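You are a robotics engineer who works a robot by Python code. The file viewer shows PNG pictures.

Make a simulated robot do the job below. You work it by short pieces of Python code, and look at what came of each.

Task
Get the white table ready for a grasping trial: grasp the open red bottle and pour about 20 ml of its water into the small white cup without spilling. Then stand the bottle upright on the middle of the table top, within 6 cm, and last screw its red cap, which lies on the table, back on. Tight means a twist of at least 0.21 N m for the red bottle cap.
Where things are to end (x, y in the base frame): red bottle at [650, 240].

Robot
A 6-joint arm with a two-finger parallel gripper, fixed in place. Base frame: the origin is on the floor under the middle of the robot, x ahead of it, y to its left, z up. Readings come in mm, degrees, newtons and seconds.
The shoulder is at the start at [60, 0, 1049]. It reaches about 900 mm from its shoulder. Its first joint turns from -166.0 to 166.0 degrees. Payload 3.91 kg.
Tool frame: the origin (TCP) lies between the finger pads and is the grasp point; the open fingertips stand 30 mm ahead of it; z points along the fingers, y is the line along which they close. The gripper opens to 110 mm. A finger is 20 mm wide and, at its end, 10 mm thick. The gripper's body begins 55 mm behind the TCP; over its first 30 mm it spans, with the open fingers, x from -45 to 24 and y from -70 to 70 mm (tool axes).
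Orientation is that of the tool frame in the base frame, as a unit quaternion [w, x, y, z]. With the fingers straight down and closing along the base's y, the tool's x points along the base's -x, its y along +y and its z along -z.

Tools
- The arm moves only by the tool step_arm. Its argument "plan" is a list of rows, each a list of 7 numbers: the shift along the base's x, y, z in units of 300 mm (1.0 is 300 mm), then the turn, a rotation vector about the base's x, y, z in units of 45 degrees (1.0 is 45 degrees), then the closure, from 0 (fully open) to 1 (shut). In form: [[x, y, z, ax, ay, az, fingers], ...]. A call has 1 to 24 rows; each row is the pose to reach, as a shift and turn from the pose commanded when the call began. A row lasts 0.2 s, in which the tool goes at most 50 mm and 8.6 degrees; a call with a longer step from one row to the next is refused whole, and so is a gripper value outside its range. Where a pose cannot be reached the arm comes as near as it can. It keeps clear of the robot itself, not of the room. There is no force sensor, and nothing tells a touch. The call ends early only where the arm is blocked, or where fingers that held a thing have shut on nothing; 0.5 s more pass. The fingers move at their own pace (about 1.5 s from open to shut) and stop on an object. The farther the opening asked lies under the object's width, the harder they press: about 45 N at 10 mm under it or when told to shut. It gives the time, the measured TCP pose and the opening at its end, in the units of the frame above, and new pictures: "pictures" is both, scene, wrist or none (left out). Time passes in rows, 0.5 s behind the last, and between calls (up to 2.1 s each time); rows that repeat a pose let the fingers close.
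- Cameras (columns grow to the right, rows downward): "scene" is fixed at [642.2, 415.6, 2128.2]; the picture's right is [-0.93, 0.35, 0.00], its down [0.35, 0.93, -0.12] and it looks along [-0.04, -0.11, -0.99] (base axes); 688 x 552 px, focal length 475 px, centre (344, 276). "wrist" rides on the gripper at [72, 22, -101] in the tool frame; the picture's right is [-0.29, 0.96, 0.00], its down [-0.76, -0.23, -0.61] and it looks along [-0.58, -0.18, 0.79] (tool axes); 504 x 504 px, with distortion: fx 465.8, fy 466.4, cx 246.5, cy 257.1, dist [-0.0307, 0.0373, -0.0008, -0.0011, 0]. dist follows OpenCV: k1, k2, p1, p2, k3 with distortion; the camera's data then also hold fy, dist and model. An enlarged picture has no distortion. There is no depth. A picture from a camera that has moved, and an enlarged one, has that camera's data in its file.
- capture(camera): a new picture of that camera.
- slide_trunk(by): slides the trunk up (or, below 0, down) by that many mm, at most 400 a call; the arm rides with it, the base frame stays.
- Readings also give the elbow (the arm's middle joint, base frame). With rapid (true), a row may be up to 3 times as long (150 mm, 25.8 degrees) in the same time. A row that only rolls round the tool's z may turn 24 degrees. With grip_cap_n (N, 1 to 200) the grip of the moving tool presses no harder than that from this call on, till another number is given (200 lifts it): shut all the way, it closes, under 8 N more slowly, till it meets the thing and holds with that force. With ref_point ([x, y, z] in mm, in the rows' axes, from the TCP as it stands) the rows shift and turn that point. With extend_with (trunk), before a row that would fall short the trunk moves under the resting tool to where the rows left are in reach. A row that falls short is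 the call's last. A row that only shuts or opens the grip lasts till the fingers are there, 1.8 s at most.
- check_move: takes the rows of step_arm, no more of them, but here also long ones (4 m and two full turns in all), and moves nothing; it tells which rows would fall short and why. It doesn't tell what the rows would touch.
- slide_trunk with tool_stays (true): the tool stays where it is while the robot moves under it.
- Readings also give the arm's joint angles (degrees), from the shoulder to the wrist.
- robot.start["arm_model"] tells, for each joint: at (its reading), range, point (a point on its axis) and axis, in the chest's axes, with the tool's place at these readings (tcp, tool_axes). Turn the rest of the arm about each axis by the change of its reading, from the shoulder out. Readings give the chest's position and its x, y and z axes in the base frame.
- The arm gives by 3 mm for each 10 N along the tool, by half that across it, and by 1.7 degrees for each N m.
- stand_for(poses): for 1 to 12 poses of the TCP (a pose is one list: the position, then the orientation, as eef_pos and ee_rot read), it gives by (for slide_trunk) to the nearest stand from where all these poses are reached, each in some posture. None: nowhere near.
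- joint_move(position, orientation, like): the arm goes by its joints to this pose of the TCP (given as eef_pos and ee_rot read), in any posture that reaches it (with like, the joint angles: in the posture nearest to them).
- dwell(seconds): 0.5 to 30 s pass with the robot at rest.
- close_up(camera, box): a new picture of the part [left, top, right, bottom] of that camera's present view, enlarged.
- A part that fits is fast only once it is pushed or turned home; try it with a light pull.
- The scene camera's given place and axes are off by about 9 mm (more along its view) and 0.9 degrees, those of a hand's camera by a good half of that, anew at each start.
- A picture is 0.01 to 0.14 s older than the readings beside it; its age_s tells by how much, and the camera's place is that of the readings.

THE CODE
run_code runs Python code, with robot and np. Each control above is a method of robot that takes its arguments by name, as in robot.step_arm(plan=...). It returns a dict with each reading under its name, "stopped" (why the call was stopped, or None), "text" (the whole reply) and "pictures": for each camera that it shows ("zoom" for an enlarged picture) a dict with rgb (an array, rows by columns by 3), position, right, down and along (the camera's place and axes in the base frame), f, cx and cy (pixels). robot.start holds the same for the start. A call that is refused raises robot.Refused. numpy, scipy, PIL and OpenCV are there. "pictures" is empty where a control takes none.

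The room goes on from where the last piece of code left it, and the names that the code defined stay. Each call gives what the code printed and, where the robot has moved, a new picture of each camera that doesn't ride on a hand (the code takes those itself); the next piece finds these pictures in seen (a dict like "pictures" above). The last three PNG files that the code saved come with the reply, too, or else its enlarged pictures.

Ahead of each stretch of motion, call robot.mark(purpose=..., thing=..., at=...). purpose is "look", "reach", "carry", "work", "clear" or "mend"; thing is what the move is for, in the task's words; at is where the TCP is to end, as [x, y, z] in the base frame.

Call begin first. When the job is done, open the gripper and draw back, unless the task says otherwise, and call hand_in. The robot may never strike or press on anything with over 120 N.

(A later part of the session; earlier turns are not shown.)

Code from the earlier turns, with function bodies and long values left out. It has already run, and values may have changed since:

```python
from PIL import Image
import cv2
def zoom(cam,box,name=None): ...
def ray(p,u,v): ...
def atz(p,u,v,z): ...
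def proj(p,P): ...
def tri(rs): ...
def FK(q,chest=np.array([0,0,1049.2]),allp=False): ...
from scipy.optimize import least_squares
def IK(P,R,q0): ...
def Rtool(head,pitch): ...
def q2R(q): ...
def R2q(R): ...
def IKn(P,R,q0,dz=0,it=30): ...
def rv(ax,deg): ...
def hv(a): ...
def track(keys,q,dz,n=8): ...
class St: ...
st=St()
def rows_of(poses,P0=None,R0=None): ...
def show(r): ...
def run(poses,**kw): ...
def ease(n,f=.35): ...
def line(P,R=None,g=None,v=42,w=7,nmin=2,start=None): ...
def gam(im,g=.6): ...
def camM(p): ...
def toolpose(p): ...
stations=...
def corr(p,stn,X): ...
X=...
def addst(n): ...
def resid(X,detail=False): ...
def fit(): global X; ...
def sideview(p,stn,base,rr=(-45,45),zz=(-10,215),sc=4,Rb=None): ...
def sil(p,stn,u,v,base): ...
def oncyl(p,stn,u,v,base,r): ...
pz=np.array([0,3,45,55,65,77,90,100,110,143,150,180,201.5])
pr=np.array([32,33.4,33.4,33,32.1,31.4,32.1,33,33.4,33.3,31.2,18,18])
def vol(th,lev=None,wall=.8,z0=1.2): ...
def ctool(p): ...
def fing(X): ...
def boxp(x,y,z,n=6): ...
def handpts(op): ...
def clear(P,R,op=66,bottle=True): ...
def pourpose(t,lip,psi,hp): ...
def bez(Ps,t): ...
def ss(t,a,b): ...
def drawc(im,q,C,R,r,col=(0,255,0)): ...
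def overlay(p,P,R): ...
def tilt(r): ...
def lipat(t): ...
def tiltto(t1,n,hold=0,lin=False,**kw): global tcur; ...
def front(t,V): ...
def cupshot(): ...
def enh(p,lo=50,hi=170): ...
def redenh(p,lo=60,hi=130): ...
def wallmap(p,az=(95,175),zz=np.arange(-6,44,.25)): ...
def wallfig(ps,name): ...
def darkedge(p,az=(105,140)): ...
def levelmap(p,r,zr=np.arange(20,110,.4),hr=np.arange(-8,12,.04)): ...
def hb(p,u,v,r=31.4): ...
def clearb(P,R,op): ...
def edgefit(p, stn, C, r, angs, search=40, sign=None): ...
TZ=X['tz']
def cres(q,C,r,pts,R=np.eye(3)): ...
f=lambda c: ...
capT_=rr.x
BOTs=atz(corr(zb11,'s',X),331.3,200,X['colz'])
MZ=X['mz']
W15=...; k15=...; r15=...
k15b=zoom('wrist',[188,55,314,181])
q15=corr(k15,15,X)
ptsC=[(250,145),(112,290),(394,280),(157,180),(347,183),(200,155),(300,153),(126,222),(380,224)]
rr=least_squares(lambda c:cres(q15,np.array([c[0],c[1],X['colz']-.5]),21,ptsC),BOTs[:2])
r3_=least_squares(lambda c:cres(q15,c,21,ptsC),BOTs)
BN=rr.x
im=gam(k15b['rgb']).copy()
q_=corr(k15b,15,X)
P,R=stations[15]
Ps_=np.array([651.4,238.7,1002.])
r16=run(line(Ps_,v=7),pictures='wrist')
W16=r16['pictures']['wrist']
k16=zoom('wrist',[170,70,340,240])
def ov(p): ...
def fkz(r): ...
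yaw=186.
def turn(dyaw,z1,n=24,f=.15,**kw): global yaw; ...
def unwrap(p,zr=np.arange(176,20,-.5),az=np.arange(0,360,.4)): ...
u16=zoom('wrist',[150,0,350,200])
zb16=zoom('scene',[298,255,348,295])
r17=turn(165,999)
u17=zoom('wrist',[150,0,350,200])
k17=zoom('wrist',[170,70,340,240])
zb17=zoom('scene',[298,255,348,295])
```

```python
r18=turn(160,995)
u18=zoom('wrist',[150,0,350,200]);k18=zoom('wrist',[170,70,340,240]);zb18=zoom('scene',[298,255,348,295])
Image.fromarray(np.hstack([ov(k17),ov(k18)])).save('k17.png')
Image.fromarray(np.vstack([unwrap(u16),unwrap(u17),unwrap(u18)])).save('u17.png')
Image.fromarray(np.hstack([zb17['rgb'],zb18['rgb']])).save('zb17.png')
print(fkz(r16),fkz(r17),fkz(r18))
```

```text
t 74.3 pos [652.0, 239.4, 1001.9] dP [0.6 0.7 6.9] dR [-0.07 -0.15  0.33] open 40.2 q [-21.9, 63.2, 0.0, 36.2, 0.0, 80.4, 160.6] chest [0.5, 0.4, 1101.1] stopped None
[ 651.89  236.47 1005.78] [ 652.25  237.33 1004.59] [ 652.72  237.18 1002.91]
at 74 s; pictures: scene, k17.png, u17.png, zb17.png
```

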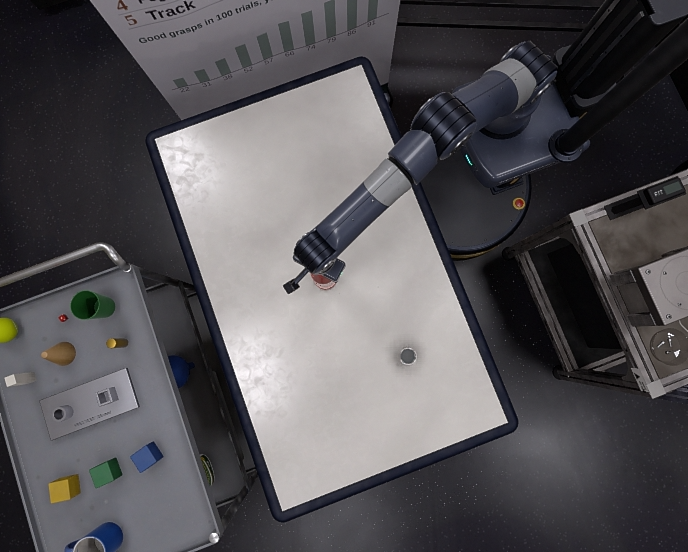

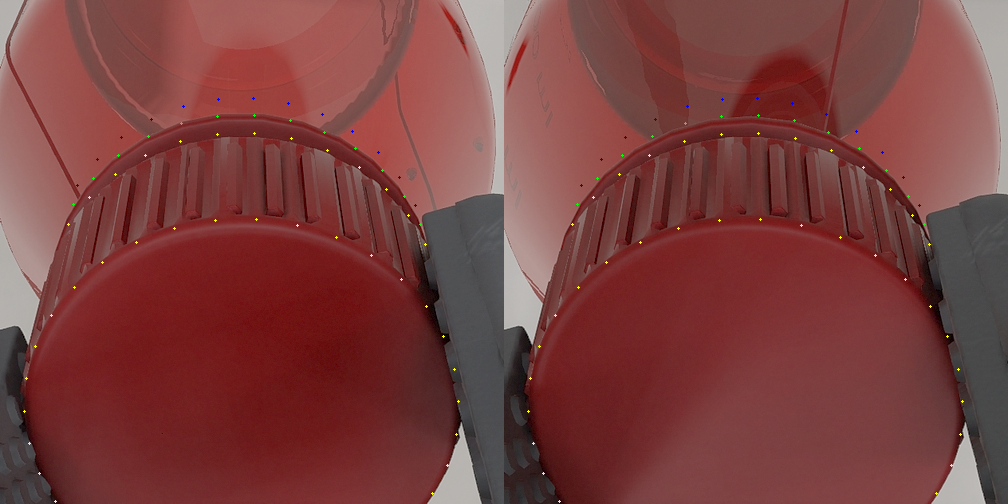

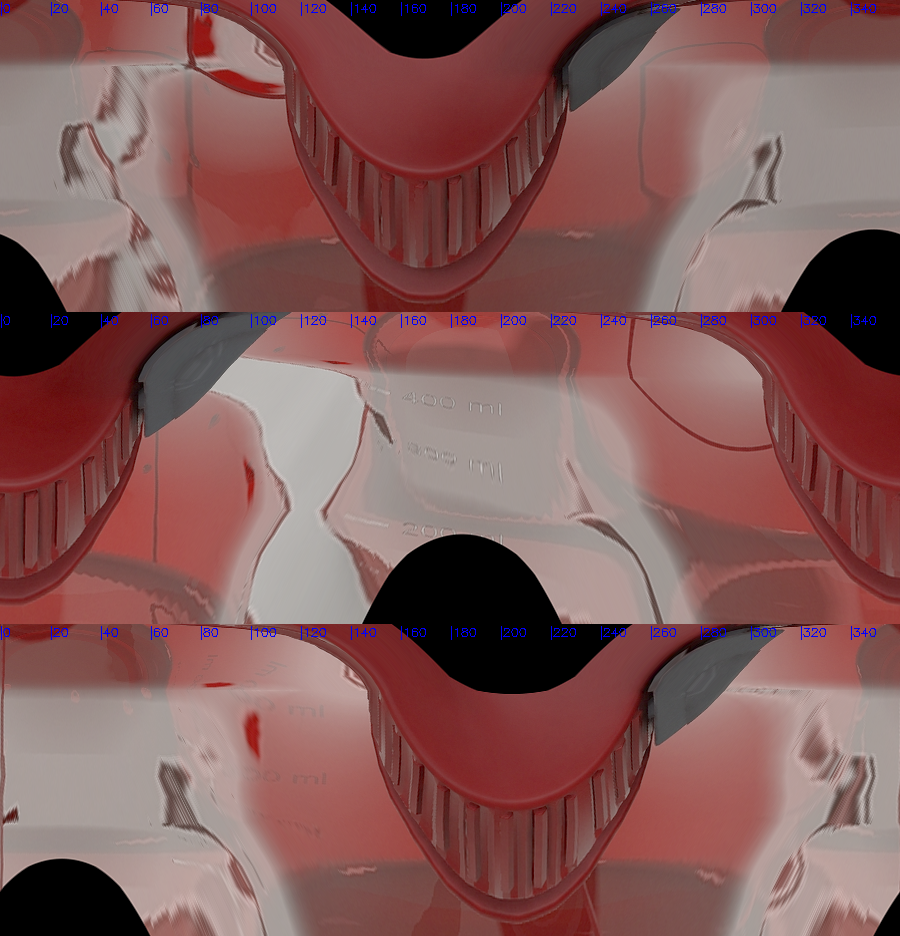

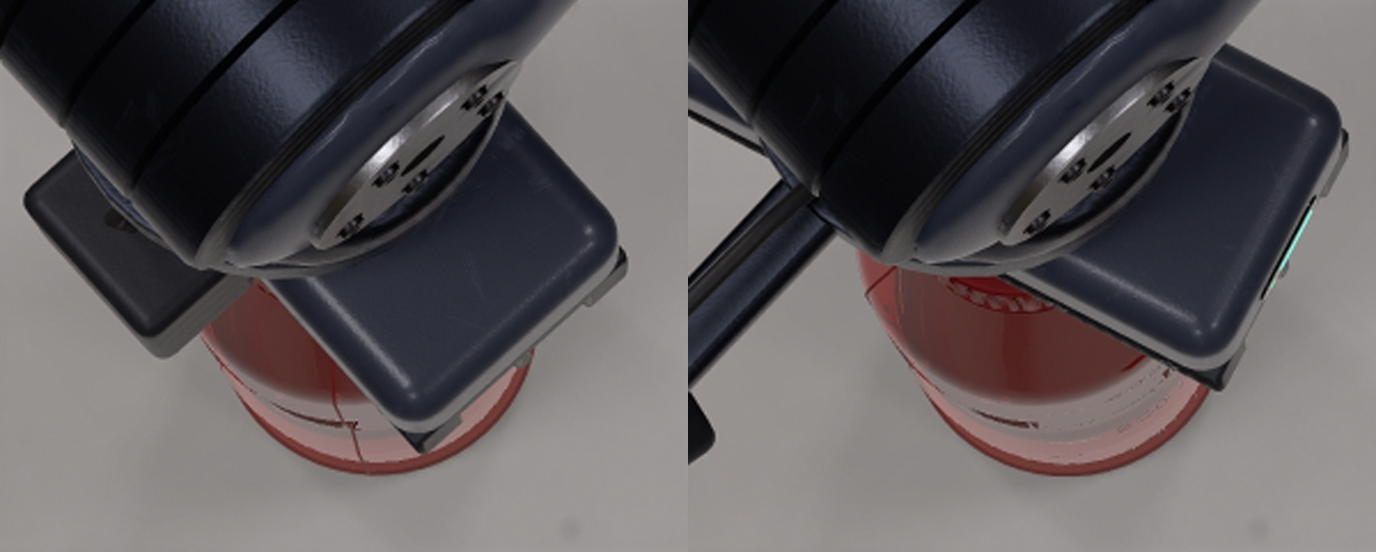

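```python
z0=st.P[2];z1_=987.
pl=[(np.r_[st.P[:2],z0+(z1_-z0)*t],st.R,1.) for t in ease(4)]+[(np.r_[st.P[:2],z1_],Rtool(yaw-9.5*t,90),1.) for t in ease(5)]
r19=run(pl,pictures='wrist');yaw-=9.5
u19=zoom('wrist',[150,0,350,200]);k19=zoom('wrist',[170,70,340,240]);zb19=zoom('scene',[298,255,348,295])
Image.fromarray(np.hstack([ov(u18),ov(u19)])).save('k17.png')
az_=np.arange(-60,120,.2)
def unwrap2(p,a0,zr=np.arange(176,100,-.4)):
    az=np.arange(a0,a0+150,.15);q=corr(p,None,X);A,Zz=np.meshgrid(np.radians(az),zr);r=np.interp(Zz,pz,pr)
    P,R=toolpose(p);c=P+R@capT_
    Pw=np.stack([c[0]+r*np.cos(A),c[1]+r*np.sin(A),TZ+Zz],-1);uv=proj(q,Pw.reshape(-1,3)).astype(np.float32)
    im=cv2.remap(gam(p['rgb']),uv[:,0].reshape(A.shape),uv[:,1].reshape(A.shape),cv2.INTER_CUBIC)
    for a in range(a0,a0+150,10): cv2.putText(im,'|%d'%a,(int((a-a0)/.15)-1,12),0,.4,(0,0,255))
    return im
Image.fromarray(np.vstack([unwrap2(u18,-50),unwrap2(u19,-50)])).save('u17.png')
Image.fromarray(np.hstack([zb18['rgb'],zb19['rgb']])).save('zb17.png')
print(fkz(r18),fkz(r19))
```

```text
t 76.4 pos [651.2, 238.6, 1001.7] dP [-0.2 -0.1 14.7] dR [ 0.09 -0.33  0.55] open 40.2 q [-21.9, 63.2, 0.0, 36.4, 0.0, 80.1, 169.9] chest [-0.9, -0.1, 1101.6] stopped None
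[ 652.72  237.18 1002.91] [ 652.78  237.21 1002.27]
at 76 s; pictures: scene, k17.png, u17.png, zb17.png
```

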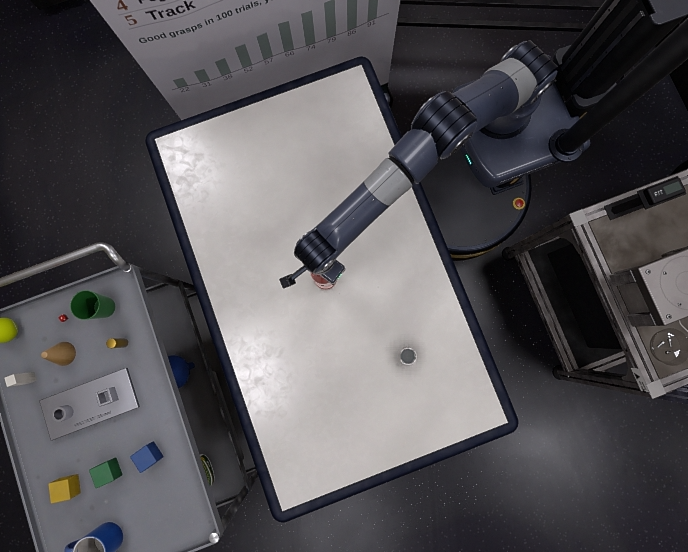

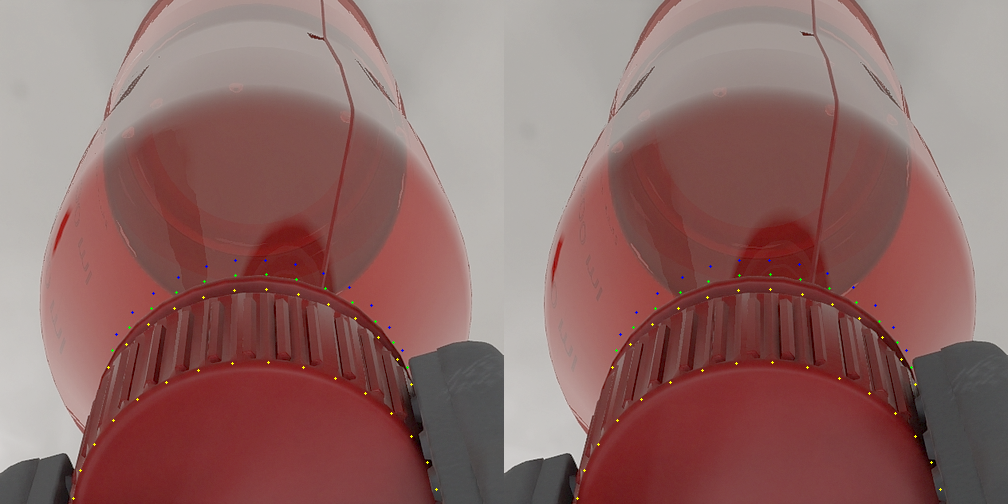

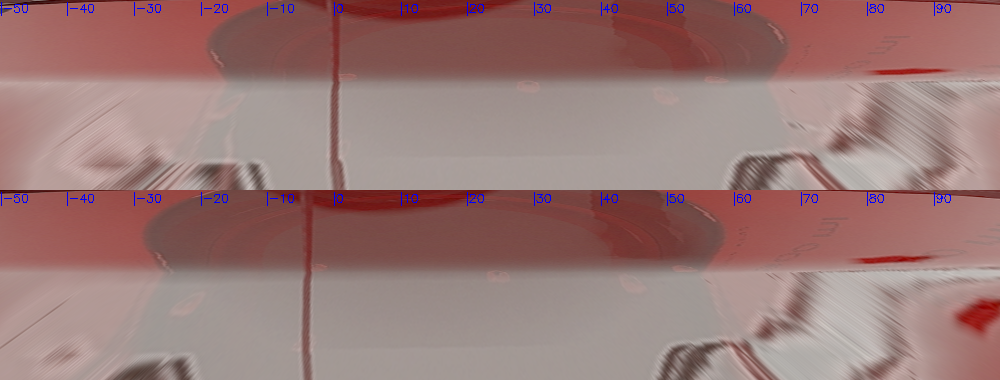

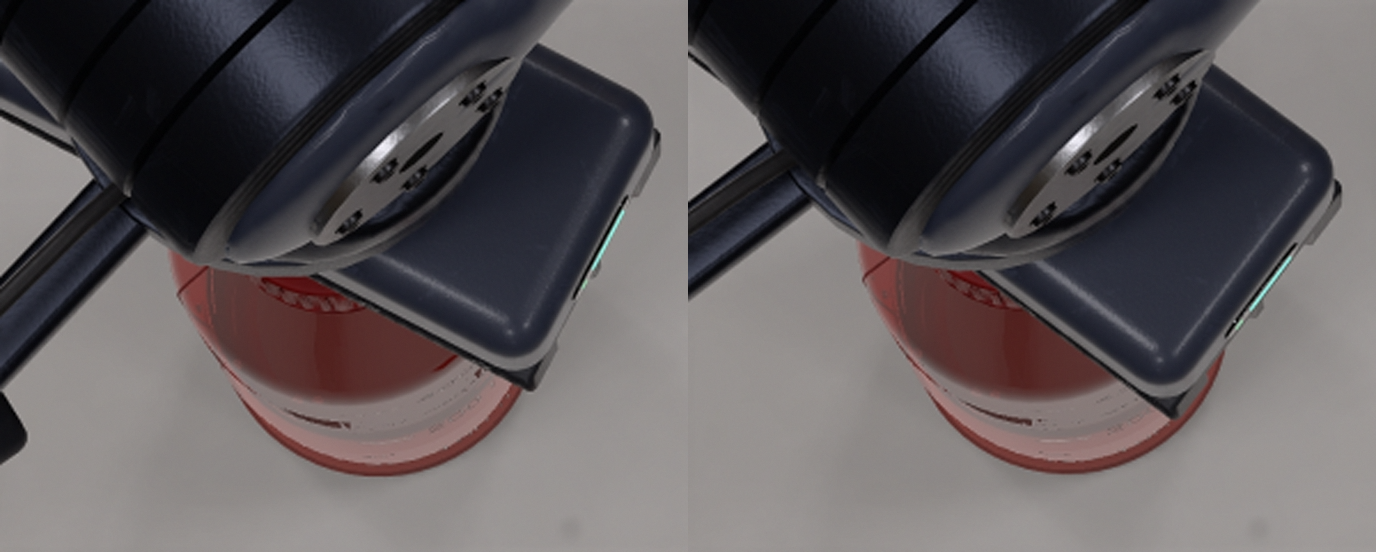

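```python
xy=np.array([651.6,238.8]);R_=st.R
pl=[(np.r_[xy,987+(1001.5-987)*t],R_,1.) for t in ease(4)]+[(np.r_[xy,1001.5],R_,.52)]
pl+=[(np.r_[xy,1001.5-2*t],Rtool(yaw+45*t,90),.52) for t in ease(8,.3)]
pl+=[(pl[-1][0],pl[-1][1],1.)]
r20=run(pl,pictures='wrist');yaw+=45
u20=zoom('wrist',[150,0,350,200]);k20=zoom('wrist',[170,70,340,240]);zb20=zoom('scene',[298,255,348,295])
Image.fromarray(np.hstack([ov(k19),ov(k20)])).save('k17.png')
Image.fromarray(np.vstack([unwrap2(u19,-50),unwrap2(u20,-50)])).save('u17.png')
Image.fromarray(np.hstack([zb19['rgb'],zb20['rgb']])).save('zb17.png')
print(fkz(r20),yaw)
```

```text
t 80.0 pos [652.3, 239.0, 998.4] dP [ 0.7  0.2 -1.1] dR [0.11 0.23 0.1 ] open 40.2 q [-21.8, 63.4, 0.0, 36.2, 0.2, 80.5, 125.1] chest [1.7, 1.5, 1101.3] stopped None
[ 652.2   236.52 1000.88] -103.5
at 80 s; pictures: scene, k17.png, u17.png, zb17.png
```

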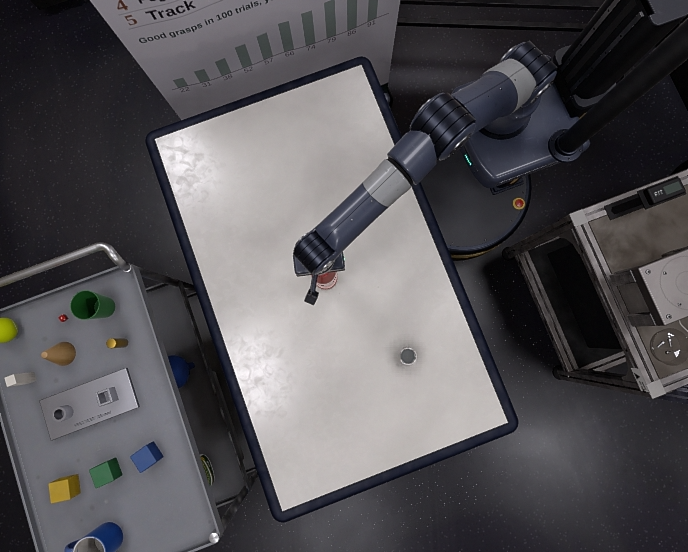

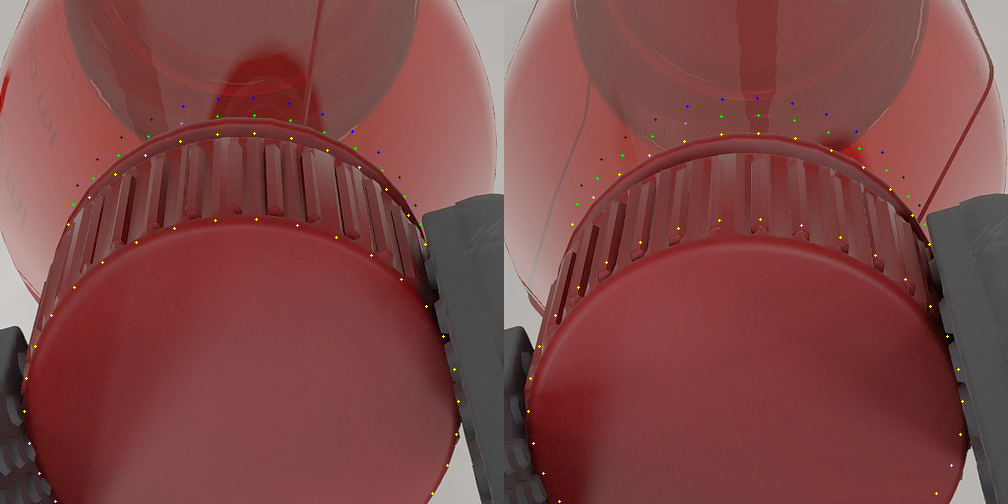

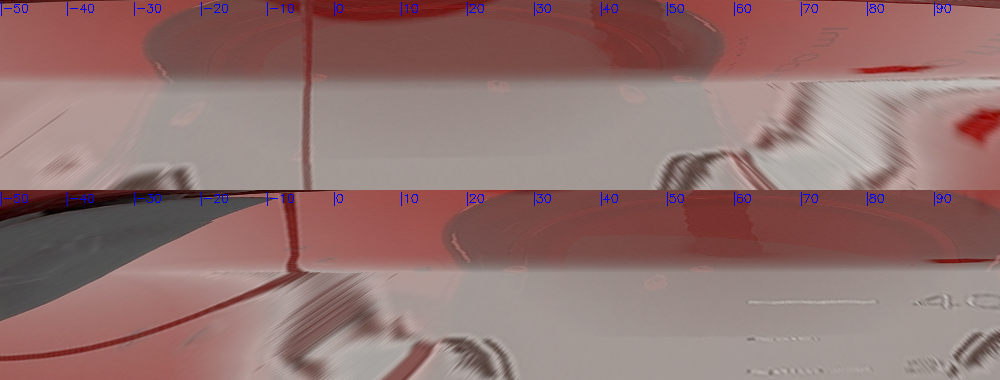

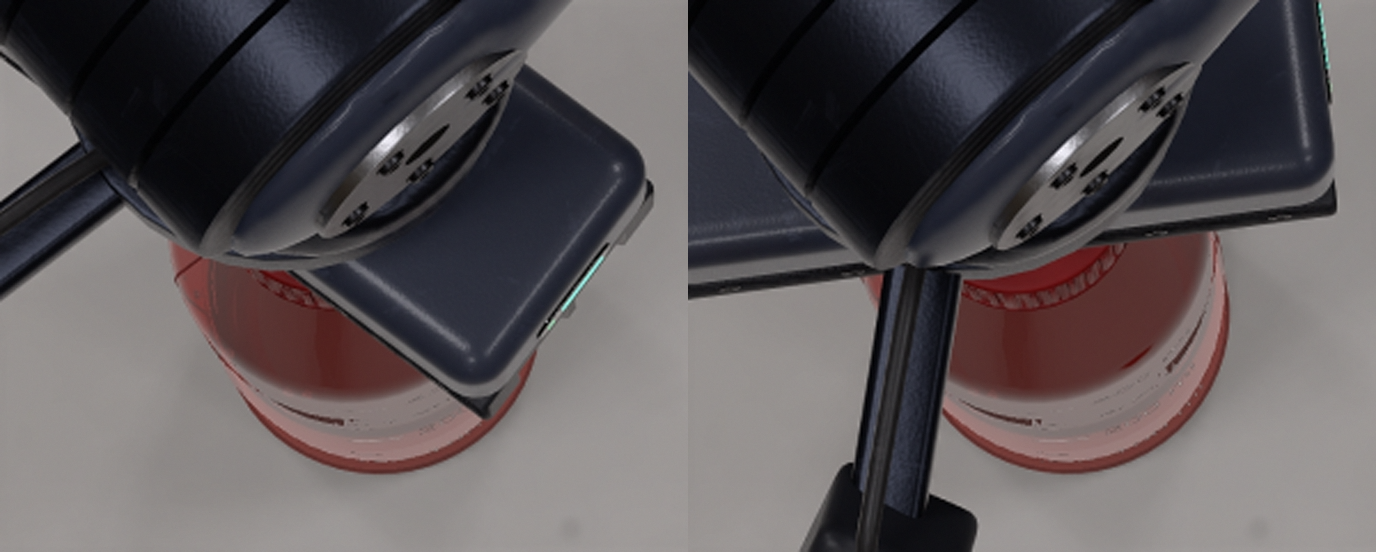

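```python
z0=st.P[2];z1_=978.5
pl=[(np.r_[xy,z0+(z1_-z0)*t],st.R,1.) for t in ease(6)]+[(np.r_[xy,z1_],Rtool(yaw-40*t,90),1.) for t in ease(10)]
r21=run(pl,pictures='wrist');yaw-=40
u21=zoom('wrist',[150,0,350,200]);k21=zoom('wrist',[170,70,340,240]);zb21=zoom('scene',[298,255,348,295])
Image.fromarray(np.hstack([ov(u20),ov(u21)])).save('k17.png')
Image.fromarray(np.vstack([unwrap2(u20,-70),unwrap2(u21,-70)])).save('u17.png')
Image.fromarray(np.hstack([zb20['rgb'],zb21['rgb']])).save('zb17.png')
print(fkz(r21),yaw)
```

```text
t 83.5 pos [652.4, 239.0, 999.0] dP [ 0.8  0.2 20.5] dR [ 0.29 -0.15  0.59] open 40.1 q [-21.9, 63.6, 0.0, 36.1, 0.2, 80.0, 164.7] chest [-1.8, 0.9, 1100.6] stopped None
[653.61 238.31 998.53] -143.5
at 83 s; pictures: scene, k17.png, u17.png, zb17.png
```

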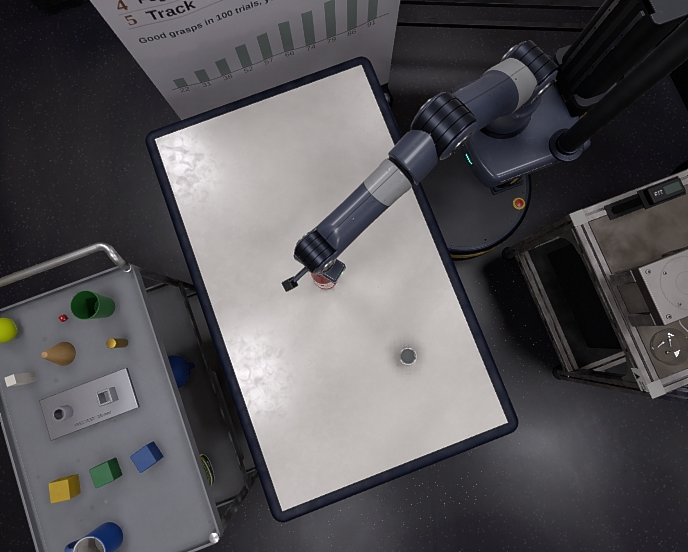

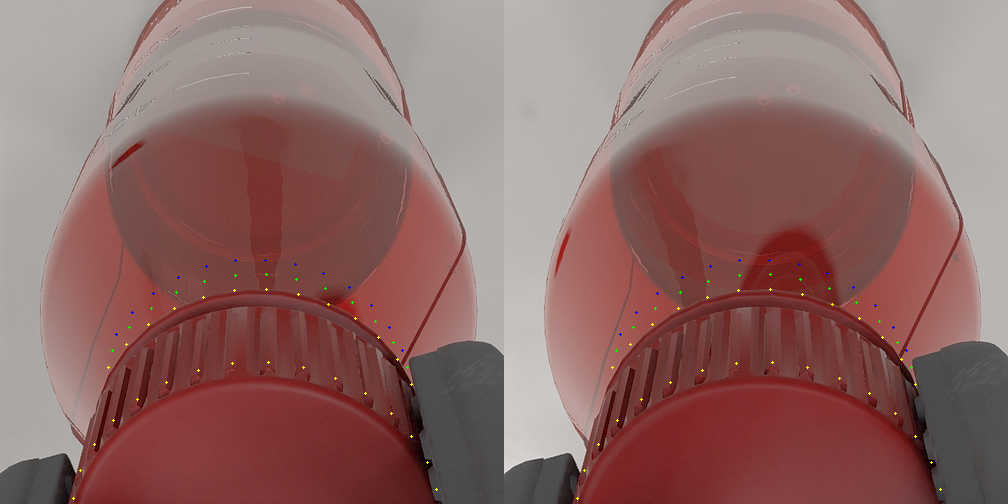

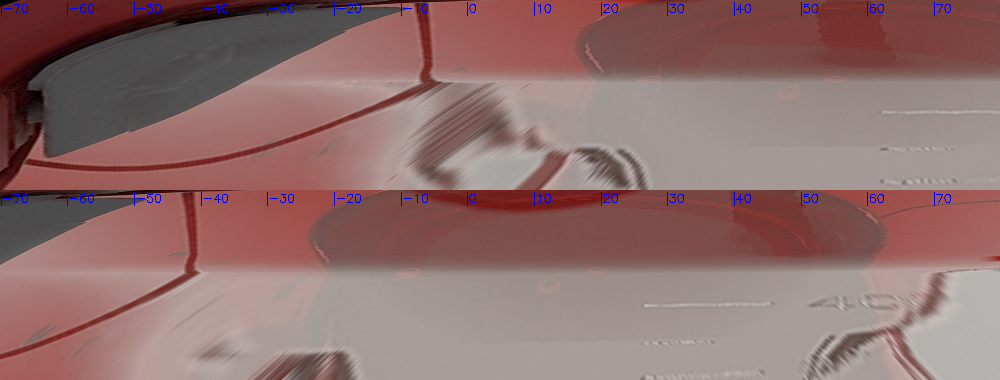

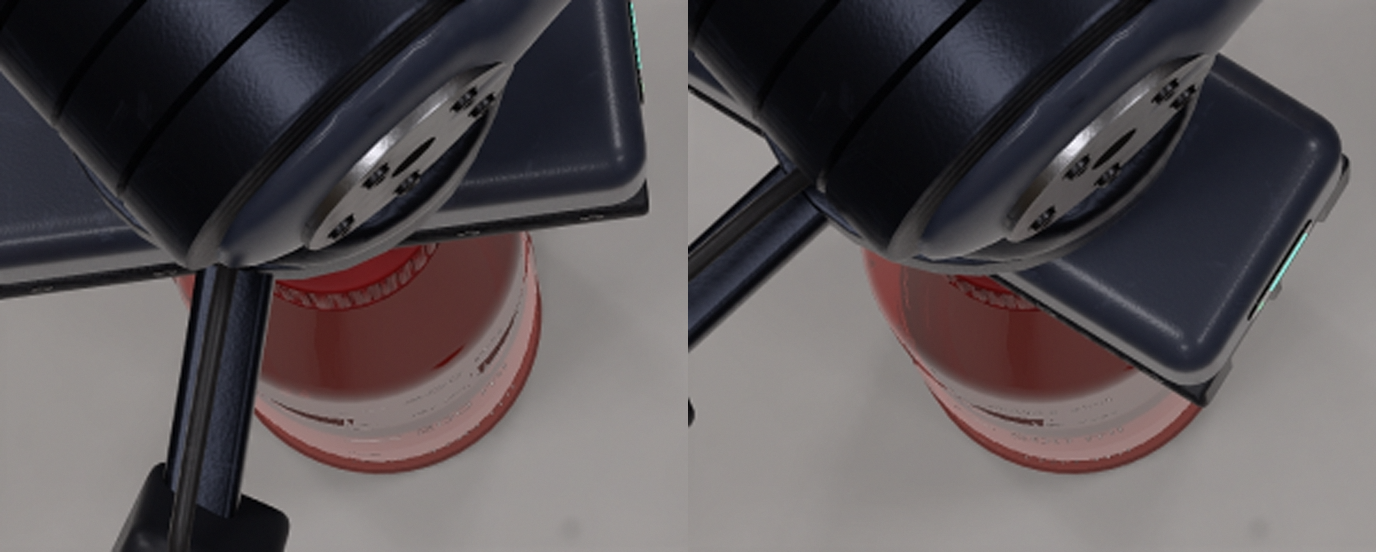

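```python
Pend=np.array([530,190,1110.]);R_=st.R
robot.mark(purpose='clear',thing='red bottle cap',at=Pend.tolist())
pl=[(np.r_[xy,978.5+(999.-978.5)*t],R_,1.) for t in ease(5)]+[(np.r_[xy,999.],R_,.45)]
Pq=np.r_[xy,999.]
pl+=[(bez([Pq,Pq+[0,0,70],Pq+[0,0,100],Pend],t),R_,.45*(1-ss(t,0,.7))) for t in ease(10)]
r22=run(pl,pictures='both')
zb22=zoom('scene',[298,255,348,295]);zc22=cupshot();print(darkedge(zc22))
Image.fromarray(np.hstack([zb22['rgb'],zc22['rgb']])).save('f1.png')
Image.fromarray(gam(r22['pictures']['wrist']['rgb'])).save('f2.png')
zt=zoom('scene',[270,245,450,390],'f3.png')
print(proj(corr(zb22,'s',X),[[650,240,986]]))
```

```text
t 87.2 pos [531.8, 189.8, 1110.7] dP [ 1.8 -0.2  0.7] dR [0.   0.   0.22] open 108.7 q [-21.8, 35.3, 0.0, 66.7, 0.0, 78.0, 165.1] chest [-0.1, 1.0, 1101.0] stopped None
27.75
[[333.46 186.8 ]]
at 87 s; pictures: scene, f1.png, f2.png, f3.png
```

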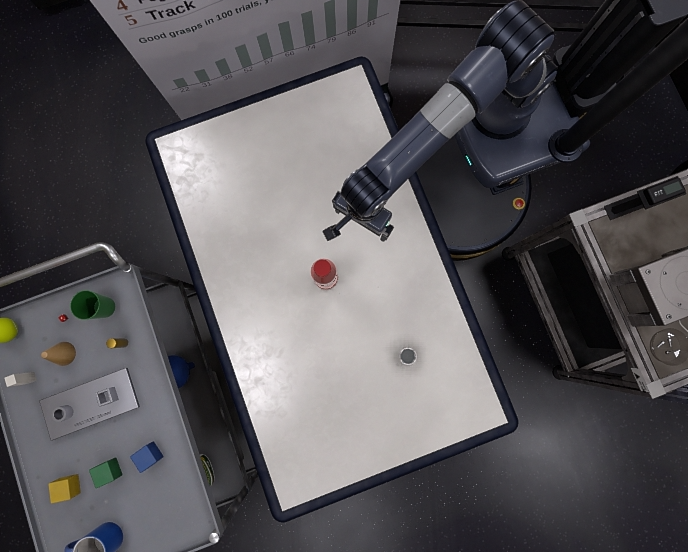

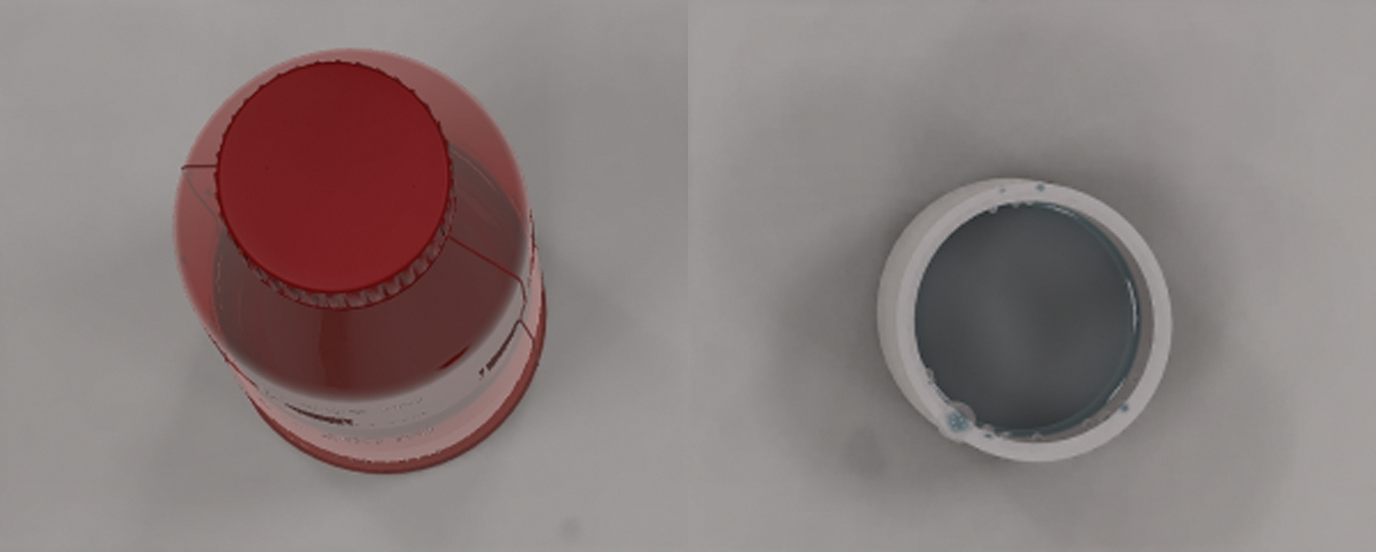

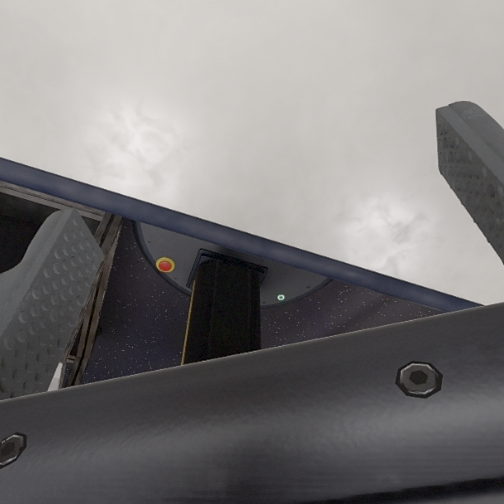

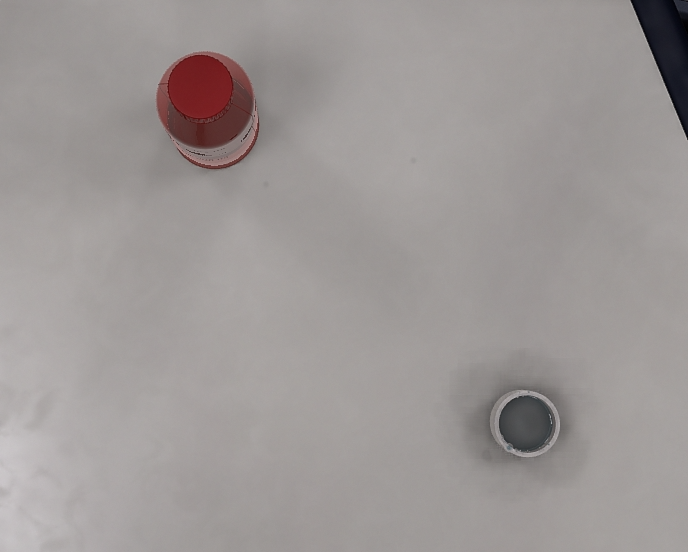

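Request:
hand_in()

```text
Handed in.
```

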